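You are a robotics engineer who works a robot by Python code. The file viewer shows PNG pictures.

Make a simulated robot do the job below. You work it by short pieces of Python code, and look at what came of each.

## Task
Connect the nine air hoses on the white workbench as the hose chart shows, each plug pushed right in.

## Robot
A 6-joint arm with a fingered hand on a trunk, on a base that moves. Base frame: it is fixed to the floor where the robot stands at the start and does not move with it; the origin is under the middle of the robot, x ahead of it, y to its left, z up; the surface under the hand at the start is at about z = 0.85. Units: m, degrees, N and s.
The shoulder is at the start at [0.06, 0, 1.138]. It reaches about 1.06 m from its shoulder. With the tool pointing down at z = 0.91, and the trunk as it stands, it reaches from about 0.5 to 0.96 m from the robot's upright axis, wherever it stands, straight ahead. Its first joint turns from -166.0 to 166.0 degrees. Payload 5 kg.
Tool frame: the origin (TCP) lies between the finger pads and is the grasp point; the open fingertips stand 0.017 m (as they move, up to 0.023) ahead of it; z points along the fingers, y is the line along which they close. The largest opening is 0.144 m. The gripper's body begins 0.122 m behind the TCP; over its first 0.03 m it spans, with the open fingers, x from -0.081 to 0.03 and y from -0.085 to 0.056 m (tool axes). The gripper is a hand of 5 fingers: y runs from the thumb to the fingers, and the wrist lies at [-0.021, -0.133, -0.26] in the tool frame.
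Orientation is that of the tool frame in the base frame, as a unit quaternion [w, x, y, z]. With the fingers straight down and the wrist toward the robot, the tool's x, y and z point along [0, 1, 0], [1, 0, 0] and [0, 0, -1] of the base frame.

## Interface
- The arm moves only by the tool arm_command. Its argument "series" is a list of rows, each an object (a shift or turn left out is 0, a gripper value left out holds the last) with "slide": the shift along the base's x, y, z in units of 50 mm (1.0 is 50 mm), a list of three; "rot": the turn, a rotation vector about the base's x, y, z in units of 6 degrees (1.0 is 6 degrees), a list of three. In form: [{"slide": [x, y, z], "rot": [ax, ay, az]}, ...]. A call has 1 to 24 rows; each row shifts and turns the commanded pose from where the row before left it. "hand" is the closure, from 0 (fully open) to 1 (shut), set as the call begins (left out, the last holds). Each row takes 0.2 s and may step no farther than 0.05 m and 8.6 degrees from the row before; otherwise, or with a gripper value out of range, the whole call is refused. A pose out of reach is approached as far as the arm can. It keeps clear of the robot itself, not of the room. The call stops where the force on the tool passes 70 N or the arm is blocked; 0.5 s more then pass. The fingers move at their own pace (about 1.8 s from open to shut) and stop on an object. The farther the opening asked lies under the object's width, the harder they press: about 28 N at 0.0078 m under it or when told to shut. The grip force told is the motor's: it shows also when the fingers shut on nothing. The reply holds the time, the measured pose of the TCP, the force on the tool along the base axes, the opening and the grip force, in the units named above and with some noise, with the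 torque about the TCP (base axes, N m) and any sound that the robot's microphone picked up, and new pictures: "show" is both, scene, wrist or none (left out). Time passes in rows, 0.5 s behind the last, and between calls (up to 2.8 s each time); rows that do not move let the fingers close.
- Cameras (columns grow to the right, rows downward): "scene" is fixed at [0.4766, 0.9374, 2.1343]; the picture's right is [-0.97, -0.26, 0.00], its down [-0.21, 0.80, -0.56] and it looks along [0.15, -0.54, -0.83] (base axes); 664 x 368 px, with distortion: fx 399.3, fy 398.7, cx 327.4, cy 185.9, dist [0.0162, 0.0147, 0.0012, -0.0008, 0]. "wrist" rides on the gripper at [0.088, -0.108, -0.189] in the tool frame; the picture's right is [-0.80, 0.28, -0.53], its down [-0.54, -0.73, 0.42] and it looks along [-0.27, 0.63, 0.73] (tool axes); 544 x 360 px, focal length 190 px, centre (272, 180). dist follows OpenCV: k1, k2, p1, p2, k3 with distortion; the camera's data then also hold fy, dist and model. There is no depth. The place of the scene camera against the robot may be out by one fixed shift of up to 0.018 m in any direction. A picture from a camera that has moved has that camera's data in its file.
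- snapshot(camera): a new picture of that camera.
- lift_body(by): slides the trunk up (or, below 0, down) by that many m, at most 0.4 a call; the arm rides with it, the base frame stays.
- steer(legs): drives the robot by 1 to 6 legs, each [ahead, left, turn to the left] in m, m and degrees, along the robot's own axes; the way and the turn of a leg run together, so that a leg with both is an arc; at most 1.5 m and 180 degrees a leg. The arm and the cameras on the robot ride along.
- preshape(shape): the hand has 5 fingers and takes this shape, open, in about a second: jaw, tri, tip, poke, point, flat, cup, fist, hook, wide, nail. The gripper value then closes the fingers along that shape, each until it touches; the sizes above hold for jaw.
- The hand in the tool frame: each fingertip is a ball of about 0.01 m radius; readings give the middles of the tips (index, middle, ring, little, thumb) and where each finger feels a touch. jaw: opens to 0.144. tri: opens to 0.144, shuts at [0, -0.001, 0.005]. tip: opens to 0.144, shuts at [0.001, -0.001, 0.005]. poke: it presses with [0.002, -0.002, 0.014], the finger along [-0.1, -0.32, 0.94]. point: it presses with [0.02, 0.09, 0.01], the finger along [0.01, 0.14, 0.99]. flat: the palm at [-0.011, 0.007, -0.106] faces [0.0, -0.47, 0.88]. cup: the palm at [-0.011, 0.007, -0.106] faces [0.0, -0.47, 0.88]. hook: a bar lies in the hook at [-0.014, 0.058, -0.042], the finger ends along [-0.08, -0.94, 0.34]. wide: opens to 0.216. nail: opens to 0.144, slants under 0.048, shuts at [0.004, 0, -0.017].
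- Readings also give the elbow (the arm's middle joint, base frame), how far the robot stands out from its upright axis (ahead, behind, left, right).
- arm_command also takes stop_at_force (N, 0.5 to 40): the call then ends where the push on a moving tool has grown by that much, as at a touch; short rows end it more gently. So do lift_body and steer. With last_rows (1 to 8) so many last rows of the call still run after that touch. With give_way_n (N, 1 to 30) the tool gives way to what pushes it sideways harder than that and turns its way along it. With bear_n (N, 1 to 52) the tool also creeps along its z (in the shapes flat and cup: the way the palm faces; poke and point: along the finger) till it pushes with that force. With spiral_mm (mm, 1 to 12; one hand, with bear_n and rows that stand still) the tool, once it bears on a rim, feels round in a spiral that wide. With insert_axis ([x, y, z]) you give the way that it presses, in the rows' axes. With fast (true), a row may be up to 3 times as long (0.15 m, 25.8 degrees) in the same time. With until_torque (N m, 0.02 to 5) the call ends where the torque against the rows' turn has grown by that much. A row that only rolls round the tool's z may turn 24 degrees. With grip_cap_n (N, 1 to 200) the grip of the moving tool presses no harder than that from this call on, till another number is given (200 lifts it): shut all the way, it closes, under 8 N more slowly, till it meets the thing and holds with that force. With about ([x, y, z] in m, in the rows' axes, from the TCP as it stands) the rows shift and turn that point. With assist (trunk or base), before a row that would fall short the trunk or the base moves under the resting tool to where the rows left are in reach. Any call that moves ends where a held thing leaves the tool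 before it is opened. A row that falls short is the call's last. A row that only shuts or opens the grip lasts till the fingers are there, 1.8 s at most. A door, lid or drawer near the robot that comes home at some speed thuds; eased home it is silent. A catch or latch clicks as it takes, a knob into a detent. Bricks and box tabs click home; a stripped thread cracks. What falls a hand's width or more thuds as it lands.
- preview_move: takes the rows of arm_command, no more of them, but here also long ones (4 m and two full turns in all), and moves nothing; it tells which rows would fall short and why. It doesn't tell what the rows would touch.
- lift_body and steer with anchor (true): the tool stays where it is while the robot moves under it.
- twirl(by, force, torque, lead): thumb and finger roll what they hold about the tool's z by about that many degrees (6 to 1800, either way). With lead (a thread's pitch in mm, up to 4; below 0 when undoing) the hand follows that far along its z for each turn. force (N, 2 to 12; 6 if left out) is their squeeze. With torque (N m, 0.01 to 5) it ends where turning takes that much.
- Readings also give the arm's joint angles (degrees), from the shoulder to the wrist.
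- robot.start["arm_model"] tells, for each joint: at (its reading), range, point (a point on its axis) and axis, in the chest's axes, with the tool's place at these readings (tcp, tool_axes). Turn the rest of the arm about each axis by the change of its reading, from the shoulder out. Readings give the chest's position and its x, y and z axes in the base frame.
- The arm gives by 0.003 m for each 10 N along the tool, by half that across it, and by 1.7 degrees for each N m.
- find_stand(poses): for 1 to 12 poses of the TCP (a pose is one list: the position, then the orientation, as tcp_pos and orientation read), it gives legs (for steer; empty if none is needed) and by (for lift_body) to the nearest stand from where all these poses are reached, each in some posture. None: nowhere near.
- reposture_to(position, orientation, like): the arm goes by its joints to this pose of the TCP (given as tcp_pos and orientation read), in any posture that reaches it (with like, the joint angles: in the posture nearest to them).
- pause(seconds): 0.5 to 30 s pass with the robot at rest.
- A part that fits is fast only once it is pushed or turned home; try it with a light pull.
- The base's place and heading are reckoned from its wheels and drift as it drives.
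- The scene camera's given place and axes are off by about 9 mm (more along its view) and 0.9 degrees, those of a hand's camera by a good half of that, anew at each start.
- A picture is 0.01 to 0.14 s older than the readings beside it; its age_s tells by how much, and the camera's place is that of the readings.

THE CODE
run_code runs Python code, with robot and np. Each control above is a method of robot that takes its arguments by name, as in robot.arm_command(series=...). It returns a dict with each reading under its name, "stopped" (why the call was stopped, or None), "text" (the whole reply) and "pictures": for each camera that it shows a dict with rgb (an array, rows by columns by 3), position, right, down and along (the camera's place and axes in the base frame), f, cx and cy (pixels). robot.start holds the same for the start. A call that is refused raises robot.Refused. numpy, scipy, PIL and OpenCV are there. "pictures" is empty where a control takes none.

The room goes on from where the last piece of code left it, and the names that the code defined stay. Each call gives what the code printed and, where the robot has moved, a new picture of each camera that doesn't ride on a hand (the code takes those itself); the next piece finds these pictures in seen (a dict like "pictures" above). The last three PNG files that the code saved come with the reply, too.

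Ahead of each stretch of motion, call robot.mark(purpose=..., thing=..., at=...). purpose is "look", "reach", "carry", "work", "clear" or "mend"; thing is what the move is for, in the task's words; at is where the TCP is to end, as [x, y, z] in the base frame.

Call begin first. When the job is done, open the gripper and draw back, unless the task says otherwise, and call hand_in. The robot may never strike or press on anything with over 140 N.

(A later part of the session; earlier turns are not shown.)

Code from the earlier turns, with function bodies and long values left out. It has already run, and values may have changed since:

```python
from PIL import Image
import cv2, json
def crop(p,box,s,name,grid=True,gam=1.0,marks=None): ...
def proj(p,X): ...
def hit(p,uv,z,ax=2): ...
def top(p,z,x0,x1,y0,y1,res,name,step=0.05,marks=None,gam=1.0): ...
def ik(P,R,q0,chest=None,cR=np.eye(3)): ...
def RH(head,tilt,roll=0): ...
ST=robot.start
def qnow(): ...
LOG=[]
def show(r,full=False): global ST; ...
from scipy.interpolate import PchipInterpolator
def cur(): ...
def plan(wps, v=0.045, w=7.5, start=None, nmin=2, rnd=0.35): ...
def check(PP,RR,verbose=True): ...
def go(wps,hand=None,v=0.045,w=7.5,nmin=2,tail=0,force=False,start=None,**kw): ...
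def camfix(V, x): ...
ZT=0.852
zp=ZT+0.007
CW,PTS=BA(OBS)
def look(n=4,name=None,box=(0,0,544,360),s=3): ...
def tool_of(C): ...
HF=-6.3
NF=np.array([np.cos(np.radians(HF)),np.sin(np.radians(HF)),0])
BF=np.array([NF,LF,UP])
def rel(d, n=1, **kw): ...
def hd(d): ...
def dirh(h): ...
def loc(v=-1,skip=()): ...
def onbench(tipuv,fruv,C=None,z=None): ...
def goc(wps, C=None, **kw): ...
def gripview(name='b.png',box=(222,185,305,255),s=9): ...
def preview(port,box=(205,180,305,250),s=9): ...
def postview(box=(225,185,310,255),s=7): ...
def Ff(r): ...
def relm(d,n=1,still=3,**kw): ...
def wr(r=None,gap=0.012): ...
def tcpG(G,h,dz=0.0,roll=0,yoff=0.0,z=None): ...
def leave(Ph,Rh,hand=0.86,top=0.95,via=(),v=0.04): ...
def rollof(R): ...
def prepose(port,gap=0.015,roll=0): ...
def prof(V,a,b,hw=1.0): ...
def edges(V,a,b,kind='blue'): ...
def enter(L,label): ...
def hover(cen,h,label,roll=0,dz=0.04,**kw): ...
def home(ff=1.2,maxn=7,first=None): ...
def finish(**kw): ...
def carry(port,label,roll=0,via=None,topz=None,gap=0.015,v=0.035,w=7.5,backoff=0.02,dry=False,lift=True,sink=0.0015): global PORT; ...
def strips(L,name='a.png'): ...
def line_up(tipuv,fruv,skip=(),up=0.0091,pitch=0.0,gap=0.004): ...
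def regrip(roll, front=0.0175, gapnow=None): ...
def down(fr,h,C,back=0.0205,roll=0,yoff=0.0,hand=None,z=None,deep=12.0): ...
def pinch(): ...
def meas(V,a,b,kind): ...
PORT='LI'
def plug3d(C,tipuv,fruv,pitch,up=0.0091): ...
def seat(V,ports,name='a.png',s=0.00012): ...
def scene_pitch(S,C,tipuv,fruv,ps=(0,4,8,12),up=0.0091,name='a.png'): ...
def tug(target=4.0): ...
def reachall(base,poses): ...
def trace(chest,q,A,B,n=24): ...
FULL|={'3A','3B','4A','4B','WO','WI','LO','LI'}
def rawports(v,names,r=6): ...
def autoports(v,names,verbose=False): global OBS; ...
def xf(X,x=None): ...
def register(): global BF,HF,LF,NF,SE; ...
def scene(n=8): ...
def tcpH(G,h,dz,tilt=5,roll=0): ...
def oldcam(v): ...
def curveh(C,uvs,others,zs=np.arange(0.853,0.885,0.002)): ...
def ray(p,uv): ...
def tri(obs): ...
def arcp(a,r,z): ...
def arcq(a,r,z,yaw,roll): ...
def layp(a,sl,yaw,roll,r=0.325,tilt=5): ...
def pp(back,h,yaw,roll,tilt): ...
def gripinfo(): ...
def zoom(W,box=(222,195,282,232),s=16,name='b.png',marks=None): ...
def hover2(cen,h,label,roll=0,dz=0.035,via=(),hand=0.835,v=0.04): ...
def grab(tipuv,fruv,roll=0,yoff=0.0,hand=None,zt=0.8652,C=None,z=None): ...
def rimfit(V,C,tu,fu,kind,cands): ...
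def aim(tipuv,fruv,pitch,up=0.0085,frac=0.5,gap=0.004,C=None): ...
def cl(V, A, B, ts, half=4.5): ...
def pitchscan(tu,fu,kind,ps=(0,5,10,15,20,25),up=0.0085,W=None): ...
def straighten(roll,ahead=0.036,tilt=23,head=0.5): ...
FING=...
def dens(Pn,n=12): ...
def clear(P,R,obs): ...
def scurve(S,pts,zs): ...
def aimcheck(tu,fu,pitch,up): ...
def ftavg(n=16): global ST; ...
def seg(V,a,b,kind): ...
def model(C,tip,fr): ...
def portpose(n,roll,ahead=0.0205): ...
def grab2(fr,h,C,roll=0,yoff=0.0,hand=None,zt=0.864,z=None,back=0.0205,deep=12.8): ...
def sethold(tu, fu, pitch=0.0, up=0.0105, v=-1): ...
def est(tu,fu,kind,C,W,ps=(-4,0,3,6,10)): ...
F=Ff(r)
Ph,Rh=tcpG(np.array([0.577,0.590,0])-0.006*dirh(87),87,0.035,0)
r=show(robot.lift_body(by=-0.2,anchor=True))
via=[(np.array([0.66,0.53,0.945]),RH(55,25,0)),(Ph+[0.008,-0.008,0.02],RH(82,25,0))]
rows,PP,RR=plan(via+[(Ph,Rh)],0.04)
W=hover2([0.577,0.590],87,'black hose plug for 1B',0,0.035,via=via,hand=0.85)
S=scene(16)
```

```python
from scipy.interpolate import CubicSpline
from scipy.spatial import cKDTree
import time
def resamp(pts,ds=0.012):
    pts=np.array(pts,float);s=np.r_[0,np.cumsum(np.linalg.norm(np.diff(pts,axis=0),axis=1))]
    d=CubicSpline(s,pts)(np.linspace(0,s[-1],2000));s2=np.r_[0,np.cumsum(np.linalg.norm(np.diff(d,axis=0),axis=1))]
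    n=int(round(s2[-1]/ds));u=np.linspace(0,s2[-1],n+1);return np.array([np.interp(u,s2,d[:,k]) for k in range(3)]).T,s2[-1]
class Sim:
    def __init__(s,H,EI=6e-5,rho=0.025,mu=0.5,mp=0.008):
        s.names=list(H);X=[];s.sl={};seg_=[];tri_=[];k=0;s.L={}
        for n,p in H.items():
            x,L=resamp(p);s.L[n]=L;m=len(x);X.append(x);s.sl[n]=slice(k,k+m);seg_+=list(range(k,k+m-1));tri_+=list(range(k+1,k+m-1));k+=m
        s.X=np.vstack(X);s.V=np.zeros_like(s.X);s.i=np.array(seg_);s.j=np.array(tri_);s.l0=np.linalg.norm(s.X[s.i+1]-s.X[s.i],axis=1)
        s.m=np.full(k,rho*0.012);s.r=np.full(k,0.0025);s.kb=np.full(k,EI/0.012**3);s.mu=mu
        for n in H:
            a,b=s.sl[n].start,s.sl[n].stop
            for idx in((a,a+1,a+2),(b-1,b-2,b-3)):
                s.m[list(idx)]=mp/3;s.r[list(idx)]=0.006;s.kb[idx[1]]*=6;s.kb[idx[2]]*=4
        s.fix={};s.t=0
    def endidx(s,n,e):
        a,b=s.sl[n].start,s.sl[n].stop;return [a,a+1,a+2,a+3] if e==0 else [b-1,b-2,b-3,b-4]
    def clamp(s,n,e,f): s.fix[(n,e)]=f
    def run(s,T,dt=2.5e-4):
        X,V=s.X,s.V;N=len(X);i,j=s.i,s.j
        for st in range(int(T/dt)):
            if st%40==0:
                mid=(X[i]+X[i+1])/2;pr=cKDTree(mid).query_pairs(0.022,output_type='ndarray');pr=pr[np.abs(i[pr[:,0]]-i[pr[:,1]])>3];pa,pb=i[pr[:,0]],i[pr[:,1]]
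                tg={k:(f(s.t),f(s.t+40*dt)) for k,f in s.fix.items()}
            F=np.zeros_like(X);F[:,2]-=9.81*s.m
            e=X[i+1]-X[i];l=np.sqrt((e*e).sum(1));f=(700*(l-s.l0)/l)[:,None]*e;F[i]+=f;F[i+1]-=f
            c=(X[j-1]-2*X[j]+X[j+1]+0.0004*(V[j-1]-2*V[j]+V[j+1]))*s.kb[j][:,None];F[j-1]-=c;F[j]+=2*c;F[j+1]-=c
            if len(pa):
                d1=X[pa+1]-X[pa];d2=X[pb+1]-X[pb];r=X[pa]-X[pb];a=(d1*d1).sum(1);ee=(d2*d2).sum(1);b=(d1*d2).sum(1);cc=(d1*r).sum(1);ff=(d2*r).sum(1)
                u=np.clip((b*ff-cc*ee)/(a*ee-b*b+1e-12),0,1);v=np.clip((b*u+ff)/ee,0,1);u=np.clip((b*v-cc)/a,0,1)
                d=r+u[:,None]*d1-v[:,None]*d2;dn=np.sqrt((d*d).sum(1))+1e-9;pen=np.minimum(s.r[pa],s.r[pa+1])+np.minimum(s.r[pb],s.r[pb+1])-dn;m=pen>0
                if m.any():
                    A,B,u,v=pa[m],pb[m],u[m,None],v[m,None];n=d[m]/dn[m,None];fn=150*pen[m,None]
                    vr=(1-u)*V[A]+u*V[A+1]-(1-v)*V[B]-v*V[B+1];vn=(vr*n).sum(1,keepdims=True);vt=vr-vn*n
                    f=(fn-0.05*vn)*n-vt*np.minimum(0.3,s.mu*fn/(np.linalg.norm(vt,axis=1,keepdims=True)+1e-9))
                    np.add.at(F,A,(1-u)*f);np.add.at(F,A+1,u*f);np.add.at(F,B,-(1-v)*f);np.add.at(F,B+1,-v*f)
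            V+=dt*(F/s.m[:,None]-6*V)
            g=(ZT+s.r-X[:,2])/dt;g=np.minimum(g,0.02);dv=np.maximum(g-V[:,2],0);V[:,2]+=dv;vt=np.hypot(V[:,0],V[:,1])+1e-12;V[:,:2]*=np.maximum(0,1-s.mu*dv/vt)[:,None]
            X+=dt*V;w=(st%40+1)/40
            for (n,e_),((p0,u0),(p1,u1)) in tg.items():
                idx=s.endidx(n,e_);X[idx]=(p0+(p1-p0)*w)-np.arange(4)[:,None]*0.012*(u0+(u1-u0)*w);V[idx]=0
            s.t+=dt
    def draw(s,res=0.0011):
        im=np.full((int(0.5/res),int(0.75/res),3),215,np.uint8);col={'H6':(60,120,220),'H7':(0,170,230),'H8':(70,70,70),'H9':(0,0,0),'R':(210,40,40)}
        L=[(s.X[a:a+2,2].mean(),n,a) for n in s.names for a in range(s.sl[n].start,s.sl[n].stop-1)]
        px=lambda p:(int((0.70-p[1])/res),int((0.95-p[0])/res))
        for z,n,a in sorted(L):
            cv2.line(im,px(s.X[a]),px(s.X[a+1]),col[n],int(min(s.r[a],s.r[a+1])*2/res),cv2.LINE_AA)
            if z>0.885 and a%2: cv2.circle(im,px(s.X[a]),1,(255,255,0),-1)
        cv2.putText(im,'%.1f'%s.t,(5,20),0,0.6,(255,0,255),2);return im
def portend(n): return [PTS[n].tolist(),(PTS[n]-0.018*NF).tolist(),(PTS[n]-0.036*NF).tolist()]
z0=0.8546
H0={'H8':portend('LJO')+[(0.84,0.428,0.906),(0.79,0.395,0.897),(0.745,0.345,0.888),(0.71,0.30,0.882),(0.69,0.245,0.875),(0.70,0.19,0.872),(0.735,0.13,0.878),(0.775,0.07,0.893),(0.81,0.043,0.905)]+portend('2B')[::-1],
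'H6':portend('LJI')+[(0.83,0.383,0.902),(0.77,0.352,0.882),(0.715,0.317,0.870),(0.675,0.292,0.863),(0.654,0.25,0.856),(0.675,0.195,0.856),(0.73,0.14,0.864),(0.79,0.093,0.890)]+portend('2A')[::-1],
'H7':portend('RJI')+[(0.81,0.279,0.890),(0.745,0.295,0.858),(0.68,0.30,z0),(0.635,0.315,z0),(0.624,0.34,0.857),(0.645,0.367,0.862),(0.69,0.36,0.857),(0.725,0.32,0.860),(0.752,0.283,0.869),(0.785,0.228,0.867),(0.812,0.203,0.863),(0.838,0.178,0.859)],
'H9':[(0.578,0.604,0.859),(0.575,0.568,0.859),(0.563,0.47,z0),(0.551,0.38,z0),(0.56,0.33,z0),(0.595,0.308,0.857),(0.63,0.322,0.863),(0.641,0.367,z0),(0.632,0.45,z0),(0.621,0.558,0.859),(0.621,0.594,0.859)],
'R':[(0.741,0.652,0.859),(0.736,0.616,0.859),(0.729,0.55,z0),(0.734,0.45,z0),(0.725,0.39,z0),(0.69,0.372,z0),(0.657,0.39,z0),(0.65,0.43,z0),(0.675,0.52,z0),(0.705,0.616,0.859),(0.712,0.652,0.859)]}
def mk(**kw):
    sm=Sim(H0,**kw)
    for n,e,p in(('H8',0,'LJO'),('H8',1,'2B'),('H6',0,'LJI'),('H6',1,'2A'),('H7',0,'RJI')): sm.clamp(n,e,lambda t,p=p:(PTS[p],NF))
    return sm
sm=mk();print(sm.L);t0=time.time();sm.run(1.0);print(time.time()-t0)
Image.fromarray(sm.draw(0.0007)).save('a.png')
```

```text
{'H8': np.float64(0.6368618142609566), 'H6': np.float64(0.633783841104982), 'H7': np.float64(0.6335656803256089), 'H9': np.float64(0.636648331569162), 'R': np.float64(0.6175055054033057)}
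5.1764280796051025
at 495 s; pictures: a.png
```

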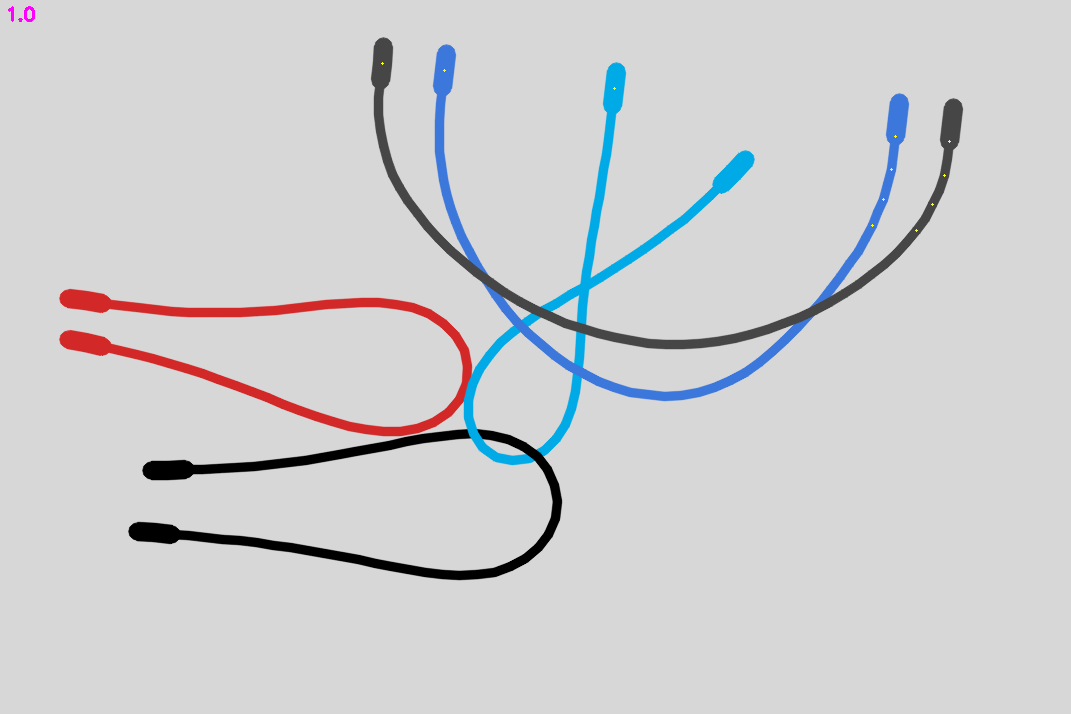

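```python
import copy
def pathf(sm,n,e,wps,v=0.2):
    idx=sm.endidx(n,e);p0=sm.X[idx[0]].copy();u0=p0-sm.X[idx[3]];K=np.array([np.r_[p0,hd(u0)]]+[list(w) for w in wps],float)
    d=np.maximum(np.linalg.norm(np.diff(K[:,:3],axis=0),axis=1)/v,np.abs(np.diff(K[:,3]))/40);T=np.r_[0,np.cumsum(np.maximum(d,0.2))];ip=PchipInterpolator(T,K);t0=sm.t
    def f(t):
        k=ip(min(max(t-t0,0),T[-1]));return k[:3],dirh(k[3])
    sm.clamp(n,e,f);return T[-1]
def endp(port): return [tuple(PTS[port]-0.065*NF+[0,0,0.012])+(HF,),tuple(PTS[port]-0.045*NF)+(HF,),tuple(PTS[port])+(HF,)]
def trial(base,n,e,wps,k=4,res=0.0019):
    s2=copy.deepcopy(base);T=pathf(s2,n,e,wps)+0.3;ims=[]
    for i in range(k): s2.run(T/k);ims.append(s2.draw(res))
    return s2,np.hstack(ims)
P1=[(0.578,0.604,0.89,87),(0.66,0.47,0.95,55),(0.75,0.30,0.97,20),(0.80,0.17,0.96,0)]+endp('1B')
P2=[(0.578,0.604,0.89,87),(0.585,0.54,0.99,80),(0.63,0.40,1.07,50),(0.72,0.24,1.04,10),(0.80,0.14,0.96,-4)]+endp('1B')
t0=time.time()
s1,i1=trial(sm,'H9',0,P1);s2,i2=trial(sm,'H9',0,P2);print(time.time()-t0)
Image.fromarray(np.vstack([i1,i2])).save('a.png')
```

```text
39.888120889663696
at 495 s; pictures: a.png
```

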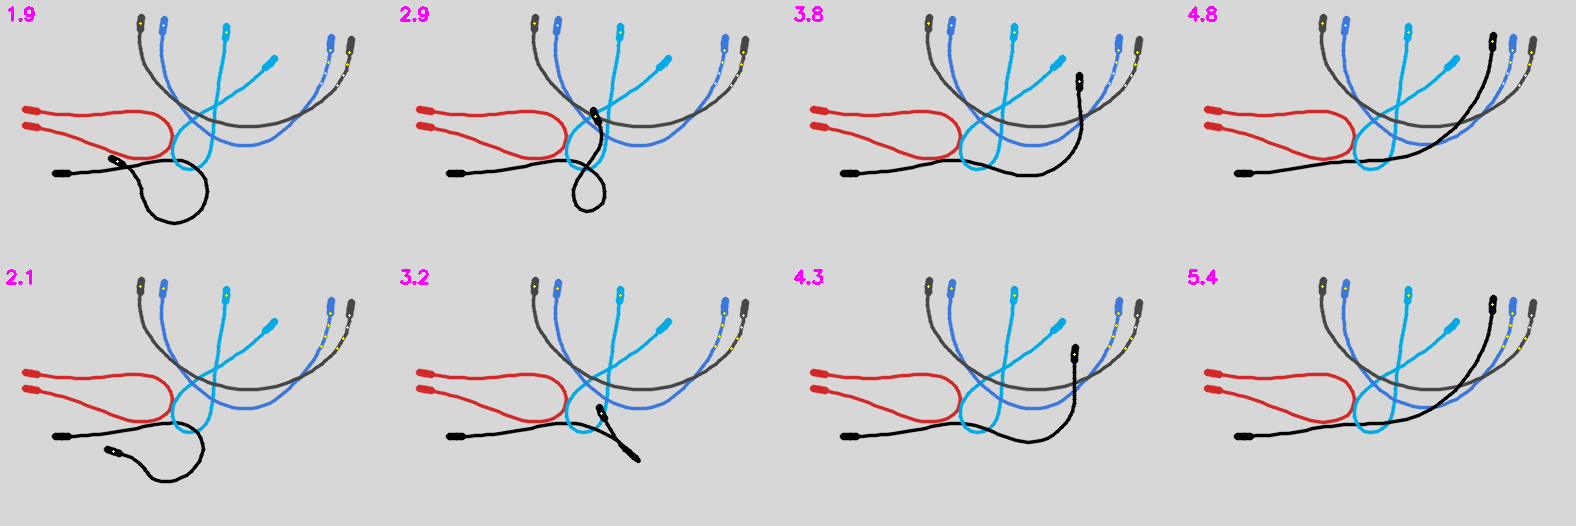

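```python
def simob(s,names): return [(s.X[s.sl[n]],0.003) for n in names]
def plugob(n): return [(np.array([PTS[n]-0.005*NF,PTS[n]-0.020*NF]),0.007),(np.array([PTS[n]-0.02*NF,PTS[n]-0.036*NF]),0.004)]
for roll in (-15,-20,-24,-28):
    P,R=portpose('1B',roll,0.0185);print(roll,clear(P,R,plugob('2A')+plugob('2B')+simob(sm,['H6','H8','H7'])))
C=camfix(W,CW);tu,fu=(233.4,219.8),(254.5,228.2)
fr,h=onbench(tu,fu,C);print(hit(C,(283,239.5),0.8585),hit(C,(248.7,196.5),zp),hit(C,(269.8,202.5),zp))
W=grab2(fr,h,C)
```

```text
-15 {'index': [4, 7, 30, 33, 8, 34, 98], 'mid': [38, 33, 51, 47, 32, 47, 95], 'ring': [53, 43, 64, 56, 36, 47, 97], 'little': [74, 63, 86, 77, 48, 57, 102], 'thumb': [42, 45, 80, 83, 46, 84, 54]}
-20 {'index': [6, 9, 34, 37, 10, 38, 98], 'mid': [41, 35, 56, 52, 35, 51, 92], 'ring': [54, 45, 67, 59, 38, 51, 94], 'little': [75, 65, 89, 80, 50, 61, 99], 'thumb': [42, 45, 80, 83, 46, 84, 50]}
-24 {'index': [8, 11, 37, 40, 12, 41, 98], 'mid': [42, 38, 59, 56, 38, 55, 90], 'ring': [56, 47, 69, 62, 40, 55, 91], 'little': [76, 66, 91, 82, 52, 63, 96], 'thumb': [42, 45, 80, 83, 46, 84, 46]}
-28 {'index': [10, 13, 40, 43, 14, 44, 98], 'mid': [44, 40, 62, 59, 40, 59, 87], 'ring': [57, 48, 72, 65, 42, 58, 89], 'little': [78, 67, 93, 84, 54, 66, 93], 'thumb': [42, 45, 80, 83, 46, 84, 43]}
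tip [0.5809 0.6344 0.859 ] front [0.5784 0.6051 0.859 ] len 29.4 heading 85.0
[0.5753 0.5666 0.8585] [0.6213 0.6273 0.859 ] [0.6218 0.5961 0.859 ]
ik ok True rows 2 end [-16. -24. 141.  10.  25.  10.] maxstep 3.5
t 496.1 tcp [0.5813, 0.5882, 0.8579] F [0.0, 0.9, -0.9] T [-0.01, 0.02, 0.03] w 0.0218 gf 0.1 stop None {}
err [-2.3635  0.331   2.844 ]
t 497.3 tcp [0.5806, 0.5898, 0.854] F [0.3, -0.1, 0.3] T [-0.02, -0.06, -0.02] w 0.0217 gf 0.0 stop stopped in row 3: the force on the tool changed by as much as was asked; the commanded pose now lies on the row's line, as far along as the tool got {}
tips z [0.8698 0.8712]
stopped high
at 497 s; pictures: scene
```

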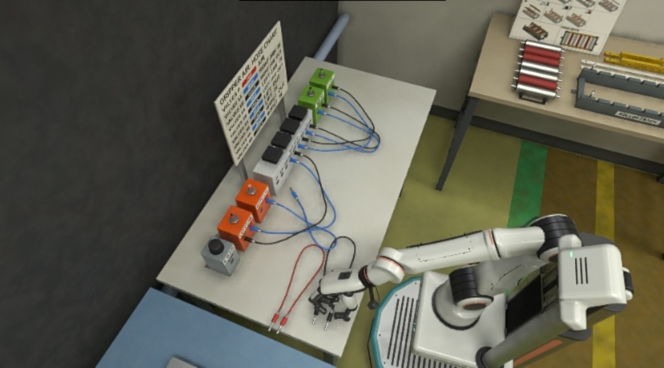

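```python
W=look(6);crop(W,(215,170,325,260),9,'b.png',gam=0.7);crop(W,(0,0,544,360),2,'a.png',gam=0.8)
print(ST['text'][:900])
```

```text
view 171
t: 497.3
tcp_pos: [0.5806, 0.5898, 0.854]
orientation: [-0.146, 0.719, 0.66, 0.162]
wrist_force: [0.3, -0.1, 0.3]
torque: [-0.02, -0.06, -0.02]
gripper_width: 0.0217
finger_force: 0.0
shape: nail
fingertips: [[0.003, 0.0207, -0.016], [-0.0118, -0.0052, -0.0667], [-0.0353, -0.0099, -0.0795], [-0.0504, -0.0121, -0.088], [0.0031, -0.0224, -0.0177]]
joint angles: [-16.1, -24.2, 0.0, 141.6, 11.2, 22.9, 10.2]
elbow: [0.0681, 0.3644, 1.2362]
joints allow a turn about the tool's z of: [0.0, 0.0]
trunk travel left (down, up): [-0.305, 0.285]
robot x, y, heading: [0.1088, 0.397, -0.1]
stands out: [0.548, 0.319, 0.319, 0.319]
chest position: [0.1122, 0.394, 0.8942]
chest axes: [[1.0, 0.0021, -0.0001], [-0.0021, 1.0, -0.0006], [0.0001, 0.0006, 1.0]]
stopped in row 3: the force on the tool changed by as much as was asked; the commanded pose now lies on the row's line, as far along as the tool got
at 497 s; pictures: b.png, a.png
```

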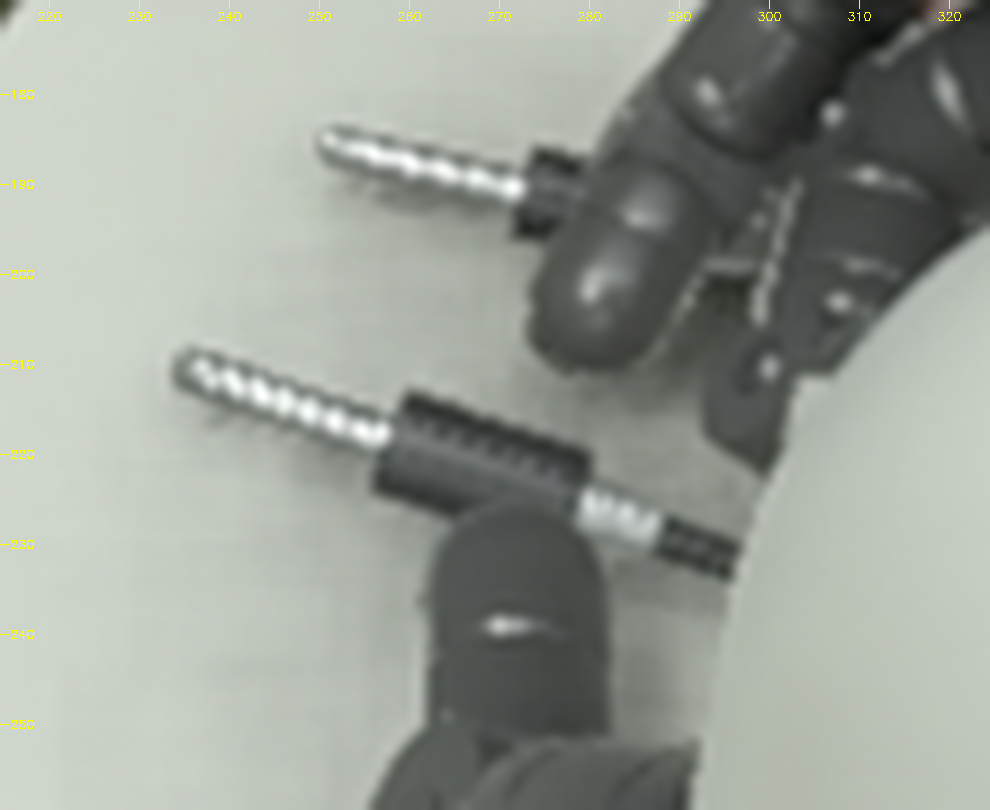

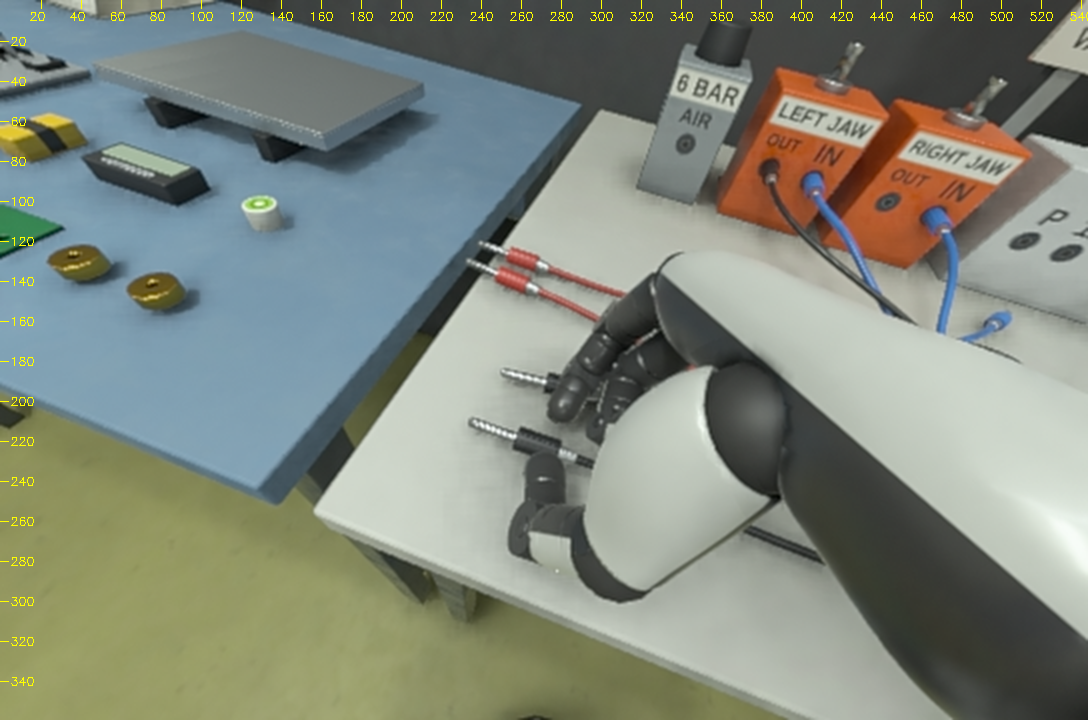

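```python
C=loc();P,R=tool_of(C);print(P,cur()[0])
tu,fu=(233.8,210.0),(257.8,218.3)
fr,h=onbench(tu,fu,C);Pg,Rg=tcpG(fr-0.0205*dirh(h),h,0,0);print((Pg-P)*1000)
C0=loc(170);print(tool_of(C0)[0]);print(tri([(C0,(233.4,219.8)),(C,tu)]),tri([(C0,(254.5,228.2)),(C,fu)]))
print(robot.preview_move(series=[{'slide':[0,0,-0.07]}]*2)['text'])
```

```text
loc [ 0.68  0.54  0.56  0.07  0.04 -0.14] n 3 rms 0.99
[0.5799 0.5885 0.8533] [0.5806 0.5898 0.854 ]
tip [0.581  0.6346 0.859 ] front [0.5785 0.6052 0.859 ] len 29.4 heading 85.2
[-0.6948  0.3757 -5.5769]
loc [ 0.35  0.29  0.81  0.03  0.12 -0.1 ] n 4 rms 0.88
[0.5795 0.5868 0.8833]
(array([0.579 , 0.6338, 0.8628]), [array([-0., -0.]), array([0.1, 0. ])]) (array([0.5759, 0.605 , 0.8642]), [array([-0., -0.]), array([0., 0.])])
every row is in reach
fingertips at the last pose, as now bent (base frame): [[0.599, 0.584, 0.863], [0.57, 0.551, 0.903], [0.563, 0.526, 0.904], [0.559, 0.507, 0.905], [0.556, 0.587, 0.865]]
at 497 s; pictures: scene
```

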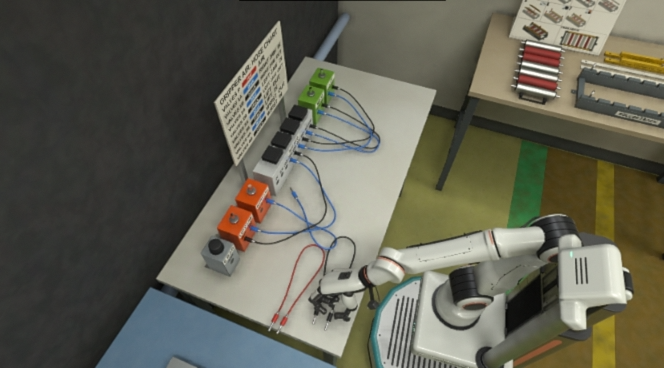

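```python
r=rel(BF@np.array([-0.6,0.3,-6.6]),2,stop_at_force=4)
P,R=cur();ft=np.array(ST['fingertips'])[[0,4]];zz=(P+ft@R.T)[:,2];print(zz)
if zz.mean()<0.8662: pinch();gripinfo()
W=gripview()
```

```text
t 498.3 tcp [0.5807, 0.5902, 0.8538] F [0.3, 0.3, 1.0] T [0.01, -0.01, 0.0] w 0.0217 gf 0.0 stop stopped in row 2: the force on the tool changed by as much as was asked; the commanded pose now lies on the row's line, as far along as the tool got {}
[0.8705 0.871 ]
view 172
at 498 s; pictures: scene, b.png
```

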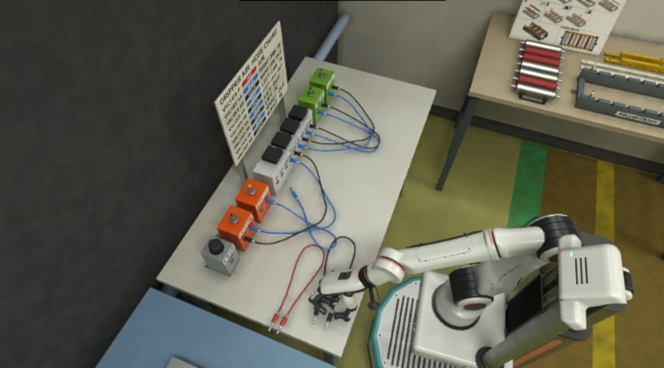

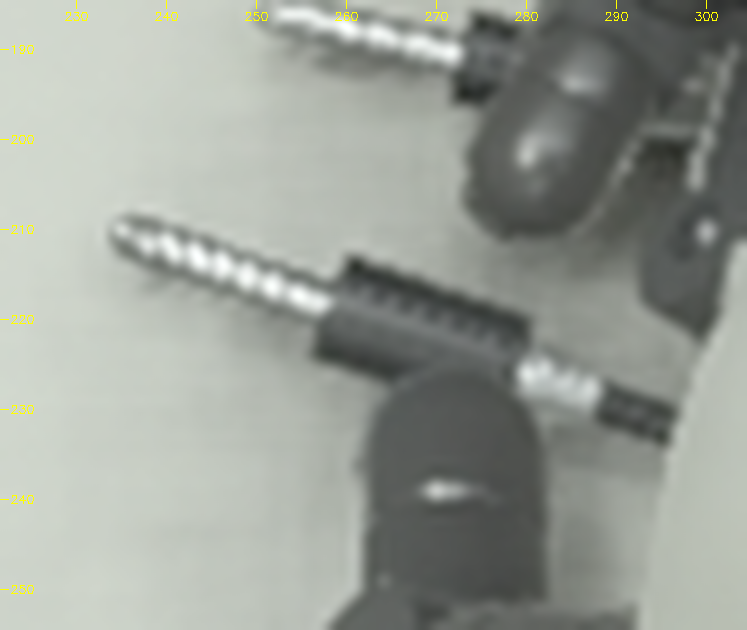

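```python
print({k:np.round(v).tolist() for k,v in FING.items()})
P,R=cur()
a_=[(np.array([[0.6218,0.5961,0.859],[0.6222,0.570,0.859]]),0.007)]
print(clear(P,R,a_))
print(np.round(P+FING['index']/1000@R.T,4));print(np.round(P+FING['thumb']/1000@R.T,4))
print(ST['text'][-700:])
for l in LOG[-4:]: print(l['t'],l['tcp_pos'],l['wrist_force'],l['torque'],l['fingertips'][0],l['fingertips'][4],l.get('touch'),l['joint angles'],l['chest position'])
S=scene(16);crop(S,(290,235,400,340),9,'a.png',gam=0.7)
```

```text
{'index': [[5, 21, -17], [6, 39, -26], [7, 56, -53], [8, 67, -95]], 'mid': [[-12, -5, -68], [-14, 18, -55], [-16, 45, -55], [-16, 65, -95]], 'ring': [[-35, -9, -79], [-37, 14, -62], [-39, 42, -60], [-39, 62, -97]], 'little': [[-51, -12, -88], [-55, 8, -74], [-59, 32, -72], [-60, 56, -102]], 'thumb': [[4.0, -22.0, -18.0], [4.0, -51.0, -37.0], [3.0, -60.0, -70.0], [0.0, -50.0, -110.0]]}
{'index': [3], 'mid': [26], 'ring': [38], 'little': [59], 'thumb': [47]}
Traceback (most recent call last):
  File "code259", line 6, in <module>
    print(np.round(P+FING['index']/1000@R.T,4));print(np.round(P+FING['thumb']/1000@R.T,4))
                     ~~~~~~~~~~~~~^~~~~
TypeError: unsupported operand type(s) for /: 'list' and 'int'
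at 498 s; pictures: none, as the robot has not moved
```

```python
lf=dirh(175)
d1=0.0055*lf+[0,0,0.0];d2=0.003*lf+[0,0,-0.0028];d3=0.002*lf+[0,0,-0.0038]
r=show(robot.arm_command(series=[{'slide':[float(x) for x in d/0.05]} for d in (d1,d2,d3)],hand=0.895,stop_at_force=4))
P,R=cur();ft=np.array(ST['fingertips'])[[0,4]];zz=(P+ft@R.T)[:,2];print(zz)
if zz.mean()<0.8662: pinch();gripinfo()
W=gripview(box=(222,175,315,255),s=9)
```

```text
t 499.3 tcp [0.5688, 0.5904, 0.8466] F [0.7, -0.2, 0.8] T [0.01, 0.03, -0.02] w 0.0143 gf 0.0 stop None {}
[0.8626 0.864 ]
t 501.0 tcp [0.569, 0.5904, 0.8471] F [0.2, 0.8, 1.3] T [-0.01, -0.04, -0.02] w 0.008 gf 12.4 stop None {'mean force': [0.05, -0.23, 0.28], 'touch': [[0.0018, 0.0075, -0.0104], None, None, None, [0.0024, -0.0056, -0.0109]]}
[0.0046, 0.0146, -0.0164] [0.0043, -0.0134, -0.0176]
grip: d 28.0 tipz [0.864  0.8648] gf 12.4
view 173
at 501 s; pictures: scene, b.png
```

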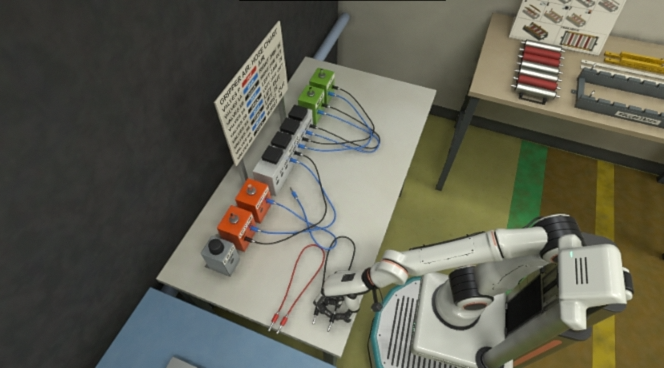

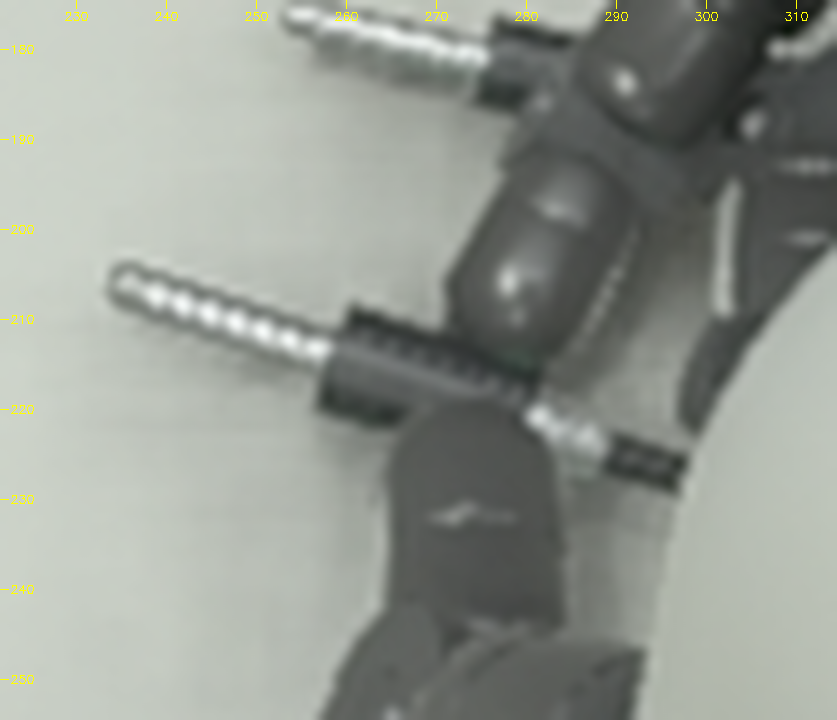

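```python
sethold((233.6,205.6),(258.3,214.0),0,0.0105)
via=[([0.574,0.565,0.935],RH(81,25,0)),([0.605,0.46,1.0],RH(60,25,-2)),([0.68,0.30,1.015],RH(25,25,-9)),([0.765,0.16,0.965],RH(0,25,-20))]
Pg,Rg=prepose('1B',0.017,-24);ob=plugob('2A')+simob(sm,['H6','H8','H7'])
for P_ in (Pg-0.02*NF+[0,0,0.012],Pg,Pg+0.02*NF,Pg+0.047*NF): print(clear(P_,Rg,ob))
if carry('1B','black hose plug to 1B',-24,via=via,v=0.035,w=6.5,sink=0,gap=0.017,dry=True):
    W=carry('1B','black hose plug to 1B',-24,via=via,v=0.035,w=6.5,sink=0,gap=0.017)
```

```text
loc [ 1.01  0.44  0.17  0.03 -0.03 -0.17] n 3 rms 1.08
[ 0.0474 -0.0004  0.0105] [ 0.0202 -0.     -0.0021] 85.62212464809078
{'index': [58, 47, 34, 52, 105], 'mid': [100, 89, 72, 81, 116], 'ring': [119, 108, 80, 79, 123], 'little': [141, 129, 87, 82, 130], 'thumb': [75, 67, 49, 68, 60]}
{'index': [37, 26, 17, 43, 93], 'mid': [77, 67, 54, 65, 99], 'ring': [96, 85, 61, 66, 105], 'little': [119, 107, 72, 69, 112], 'thumb': [61, 55, 44, 71, 44]}
{'index': [20, 14, 14, 42, 92], 'mid': [61, 52, 45, 60, 92], 'ring': [78, 67, 51, 60, 98], 'little': [100, 89, 64, 68, 103], 'thumb': [50, 48, 46, 80, 41]}
{'index': [9, 12, 13, 42, 96], 'mid': [42, 37, 37, 56, 87], 'ring': [55, 46, 40, 55, 89], 'little': [76, 65, 51, 63, 93], 'thumb': [44, 47, 48, 86, 45]}
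ik ok True rows 21 end [  6.  21.  97. -96.  72. 116.] maxstep 8.3
ik ok True rows 21 end [  6.  21.  97. -96.  72. 116.] maxstep 8.3
t 501.9 tcp [0.5666, 0.5892, 0.8712] F [-0.4, 0.5, -0.6] T [0.0, -0.04, -0.02] w 0.0072 gf 12.7 stop None {'touch': [[0.0026, 0.0077, -0.0111], None, None, None, [0.0039, -0.0061, -0.0112]]}
[0.0046, 0.0146, -0.0164] [0.0043, -0.0134, -0.0176]
view 174
at 502 s; pictures: scene, b.png
```

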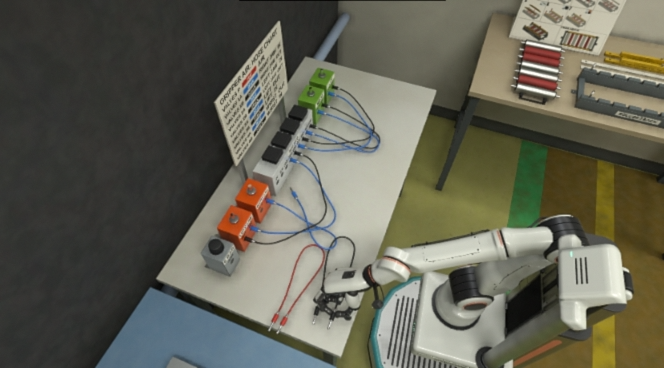

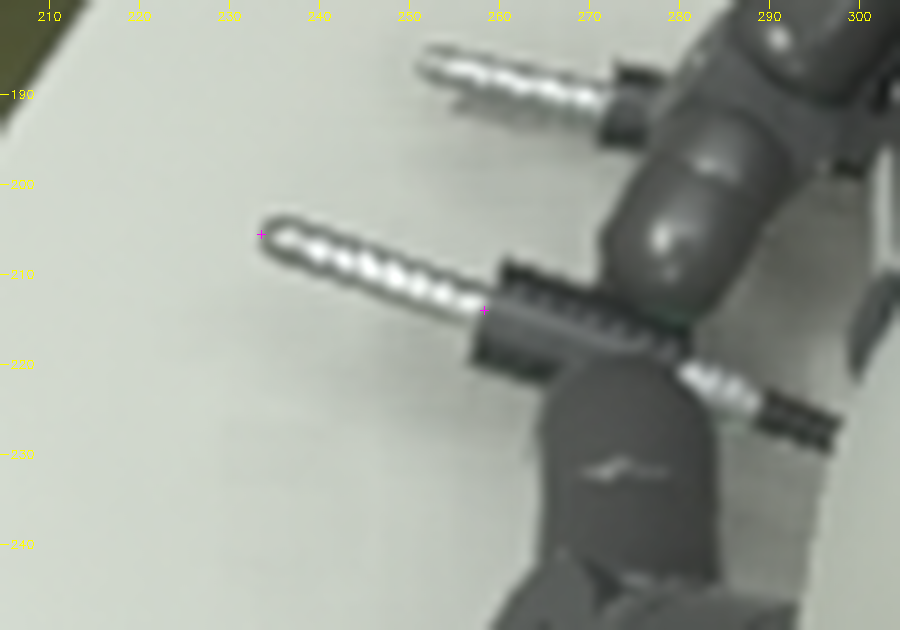

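```python
print(ST['text'])
P,R=cur()
wps=[(np.array(Q),Rr) for Q,Rr in via]+[(Pg-0.02*NF+[0,0,0.012],Rg),(Pg,Rg)]
rows,PP,RR=plan(wps,0.035,6.5);check(PP,RR)
print(robot.preview_move(series=rows)['text'])
```

```text
t: 501.9
tcp_pos: [0.5666, 0.5892, 0.8712]
orientation: [-0.145, 0.723, 0.656, 0.162]
wrist_force: [-0.4, 0.5, -0.6]
torque: [0.0, -0.04, -0.02]
gripper_width: 0.0072
finger_force: 12.7
shape: nail
fingertips: [[0.0046, 0.0146, -0.0164], [-0.0116, -0.003, -0.0837], [-0.0358, -0.006, -0.0937], [-0.0523, -0.007, -0.0993], [0.0043, -0.0134, -0.0176]]
touch: [[0.0026, 0.0077, -0.0111], -, -, -, [0.0039, -0.0061, -0.0112]]
joint angles: [-17.1, -27.5, 0.0, 141.4, 5.1, 26.5, 15.5]
elbow: [0.0468, 0.3589, 1.2279]
out of reach, approached as far as the arm can: row 2 (row 2: the arm would meet the robot's body; short by 0.015 m and 0.0 degrees)
joints allow a turn about the tool's z of: [0.0, 0.0]
trunk travel left (down, up): [-0.305, 0.285]
robot x, y, heading: [0.1088, 0.397, -0.1]
stands out: [0.531, 0.319, 0.319, 0.319]
chest position: [0.1122, 0.394, 0.8942]
chest axes: [[1.0, 0.0021, -0.0001], [-0.0021, 1.0, -0.0006], [0.0001, 0.0006, 1.0]]
ik ok True rows 20 end [  6.  21.  97. -96.  72. 116.] maxstep 8.5
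would fall short: row 1, 2, 3, 4, 5, 6, 7, 8, 9, 10, 11, 12 (row 1: the arm would meet the robot's body; short by 0.015 m and 1.0 degrees; another posture of the arm reaches the last pose; with assist the robot looks for a place from which the rows are in reach)
fingertips at the last pose, as now bent (base frame): [[0.817, 0.106, 0.922], [0.777, 0.148, 0.965], [0.752, 0.153, 0.961], [0.735, 0.155, 0.96], [0.819, 0.132, 0.912]]
at 502 s; pictures: scene
```

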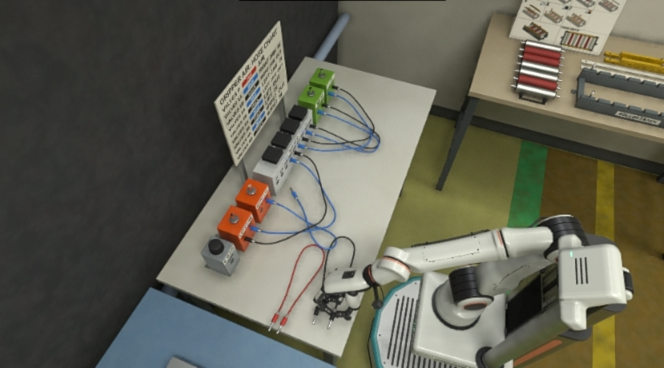

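```python
print(np.round(Pg+np.array(ST['fingertips'])[[0,4]]@Rg.T,3))
def qpath(PP,RR):
    q=qnow();Q=[]
    for P_,R_ in zip(PP[1:],RR[1:]): q,e=ik(P_,R_,q);Q.append(q)
    return np.round(Q).astype(int)
via=[([0.60,0.565,0.90],RH(83,25,0)),([0.655,0.47,0.97],RH(66,25,-2)),([0.715,0.32,1.005],RH(32,25,-9)),([0.772,0.17,0.965],RH(2,25,-20))]
wps=[(np.array(Q),Rr) for Q,Rr in via]+[(Pg-0.02*NF+[0,0,0.012],Rg),(Pg,Rg)]
rows,PP,RR=plan(wps,0.035,6.5);print(qpath(PP,RR)[:,1])
print(robot.preview_move(series=rows)['text'])
```

```text
[[0.814 0.105 0.922]
 [0.817 0.131 0.911]]
[-27 -25 -25 -25 -25 -24 -24 -23 -22 -20 -18 -15 -11  -7  -2   4   9  15  19  21]
every row is in reach
fingertips at the last pose, as now bent (base frame): [[0.816, 0.106, 0.921], [0.777, 0.148, 0.964], [0.752, 0.153, 0.961], [0.735, 0.155, 0.96], [0.819, 0.132, 0.912]]
at 502 s; pictures: scene
```

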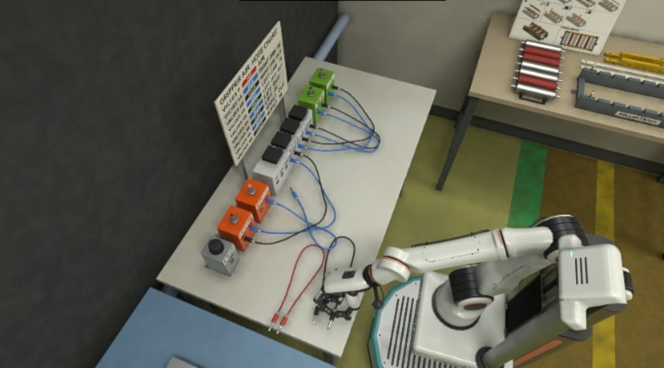

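```python
robot.mark(purpose='carry',thing='black hose plug to 1B',at=[float(x) for x in Pg+0.047*NF])
r=go(wps,v=0.035,w=6.5);print(r['fingertips'][0],r['fingertips'][4],[l for l in r['text'].split('\n') if 'reach' in l])
W=preview('1B');crop(W,(0,0,544,360),2,'a.png',gam=0.8)
```

```text
ik ok True rows 20 end [  6.  21.  97. -96.  72. 116.] maxstep 10.7
t 507.0 tcp [0.8205, 0.1107, 0.9005] F [-0.3, -0.2, 0.0] T [-0.01, -0.02, 0.0] w 0.0073 gf 12.8 stop None {'touch': [[0.0046, 0.0067, -0.0117], None, None, None, [0.0028, -0.0058, -0.013]]}
[0.0046, 0.0146, -0.0164] [0.0048, -0.0136, -0.0184] []
view 175
at 508 s; pictures: scene, b.png, a.png
```

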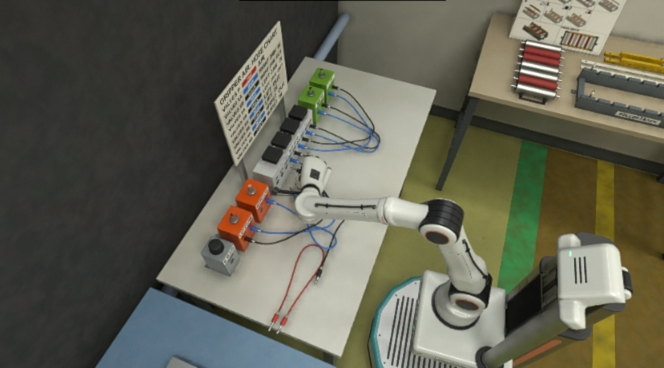

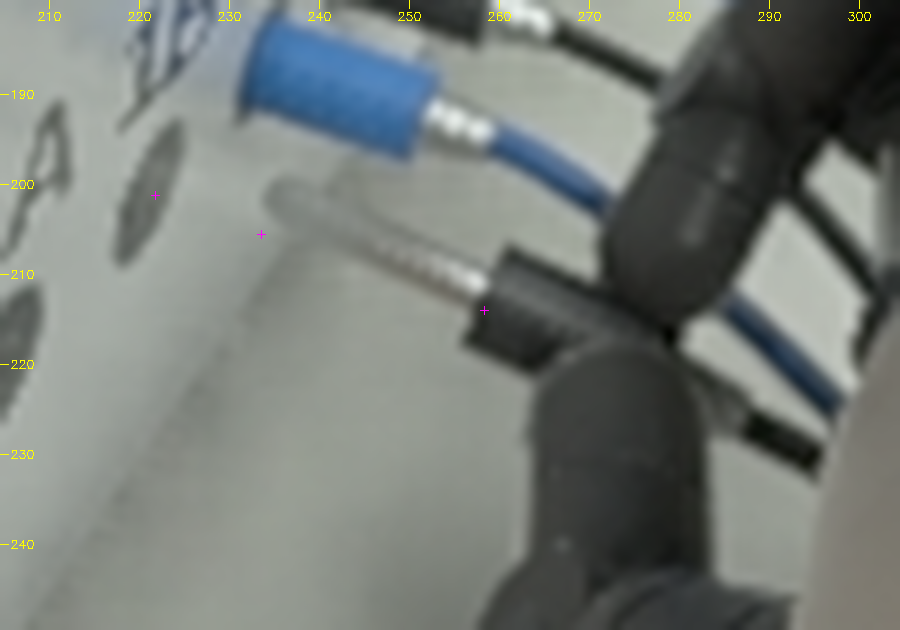

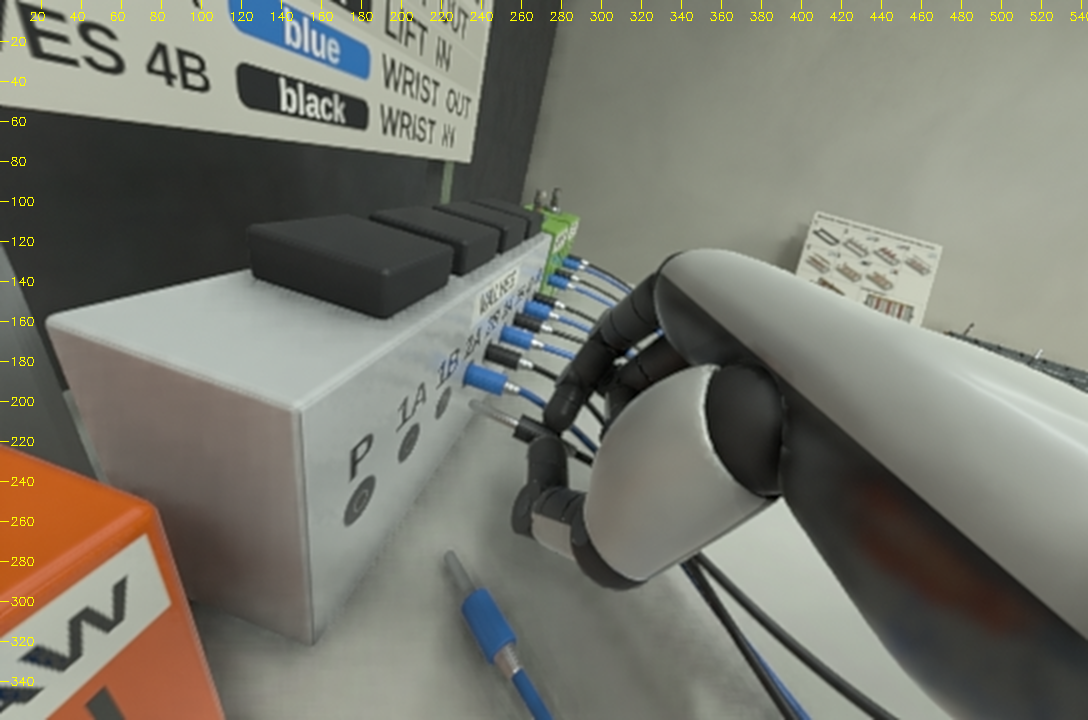

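```python
W=look(10);C=loc()
tu,fu=(233.8,201.0),(258.4,212.2)
up=est(tu,fu,'black',C,W,ps=(0,3,6,9,12,15))
rimfit(W,C,tu,fu,'black',[(p,plug3d(C,tu,fu,p,up)) for p in (0,5,10,15)])
zoom(W,box=(212,186,300,236),s=12,name='b.png',marks=np.r_[proj(C,PTS[PORT]),[tu,fu]])
```

```text
view 176
loc [ 0.55  0.35 -0.08  0.01 -0.03  0.02] n 3 rms 0.39
up 0.0128 seg [26.8 32.5] [-0.  26.8 59.3 33.6]
0 ratio [1.036 1.005] yaw 5.7 tip-port [-15.3  -2.4   3.7] dir [ 0.994 -0.096  0.045] grip y -0.0011
3 ratio [1.016 1.004] yaw 4.1 tip-port [-15.3  -0.    5.5] dir [ 0.995 -0.049  0.081] grip y -0.0011
6 ratio [1.    1.006] yaw 2.5 tip-port [-15.5   2.3   7.3] dir [ 0.993 -0.002  0.118] grip y -0.0010
9 ratio [0.987 1.011] yaw 0.9 tip-port [-15.8   4.6   9.1] dir [0.987 0.044 0.154] grip y -0.0010
12 ratio [0.978 1.02 ] yaw -0.8 tip-port [-16.2   7.   10.9] dir [0.978 0.091 0.189] grip y -0.0010
15 ratio [0.972 1.033] yaw -2.4 tip-port [-16.7   9.3  12.7] dir [0.965 0.138 0.224] grip y -0.0010
edge [-0.1  -0.3  -0.42  0.49  0.43 -0.29 -0.83 -0.39 -0.12 -0.11] fit [-0.003  -0.0201 -0.1401]
0 [ 0.0118 -0.0001 -0.8294]
5 [ 0.0028  0.0007 -0.1985]
10 [-0.0061  0.0014  0.4494]
15 [-0.0147  0.0022  1.1051]
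at 508 s; pictures: b.png
```

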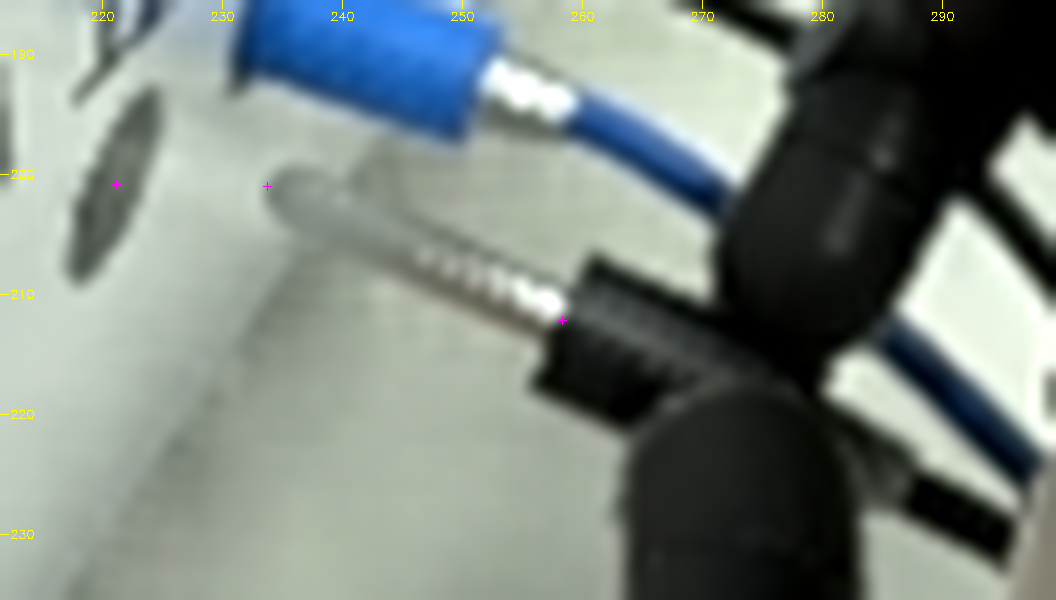

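```python
A=aim(tu,fu,9,0.0113,frac=0.55,gap=0.004,C=C)
robot.mark(purpose='work',thing='black hose plug into 1B',at=[float(x) for x in A[0]+0.034*NF])
goc([(A[0],A[1])],C,v=0.02,w=5)
W=look(10);C=loc()
up=est(tu,fu,'black',C,W,ps=(6,9,12))
for p in (6,9,12):
    tip,fr=plug3d(C,tu,fu,p,0.0113);tip=fr+0.03*(tip-fr)/np.linalg.norm(tip-fr);print(p,np.round(BF@(tip-PTS[PORT])*1000,1))
zoom(W,box=(212,186,300,236),s=12,name='b.png',marks=np.r_[proj(C,PTS[PORT]),[tu,fu]])
```

```text
tip-port [-15.7   3.3   8.1] dir [0.987 0.044 0.154] -> [0.997 0.02  0.069]
ik ok True rows 3 end [  6.  25.  90. -93.  75. 106.] maxstep 4.9
t 509.1 tcp [0.8302, 0.1097, 0.8963] F [0.9, 0.1, -0.1] T [-0.02, 0.03, -0.03] w 0.0055 gf 12.7 stop None {'touch': [[0.0029, 0.0073, -0.0102], None, None, None, [0.0012, -0.0048, -0.0111]]}
view 177
loc [ 0.84  0.51  0.16  0.02 -0.04  0.02] n 3 rms 0.62
up 0.0105 seg [26.5 32.1] [ 0.5 27.  59.2 46.7]
6 ratio [1.002 1.006] yaw 2.5 tip-port [-5.  -2.  -2.6] dir [ 0.999 -0.028  0.04 ] grip y 0.0002
9 ratio [0.99  1.012] yaw 0.9 tip-port [-5.   0.4 -0.8] dir [0.997 0.019 0.076] grip y 0.0002
12 ratio [0.981 1.021] yaw -0.8 tip-port [-5.2  2.7  1. ] dir [0.991 0.066 0.112] grip y 0.0002
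6 [-5.  -1.3 -2.1]
9 [-5.1  1.1 -0.3]
12 [-5.2  3.4  1.5]
at 509 s; pictures: scene, b.png
```

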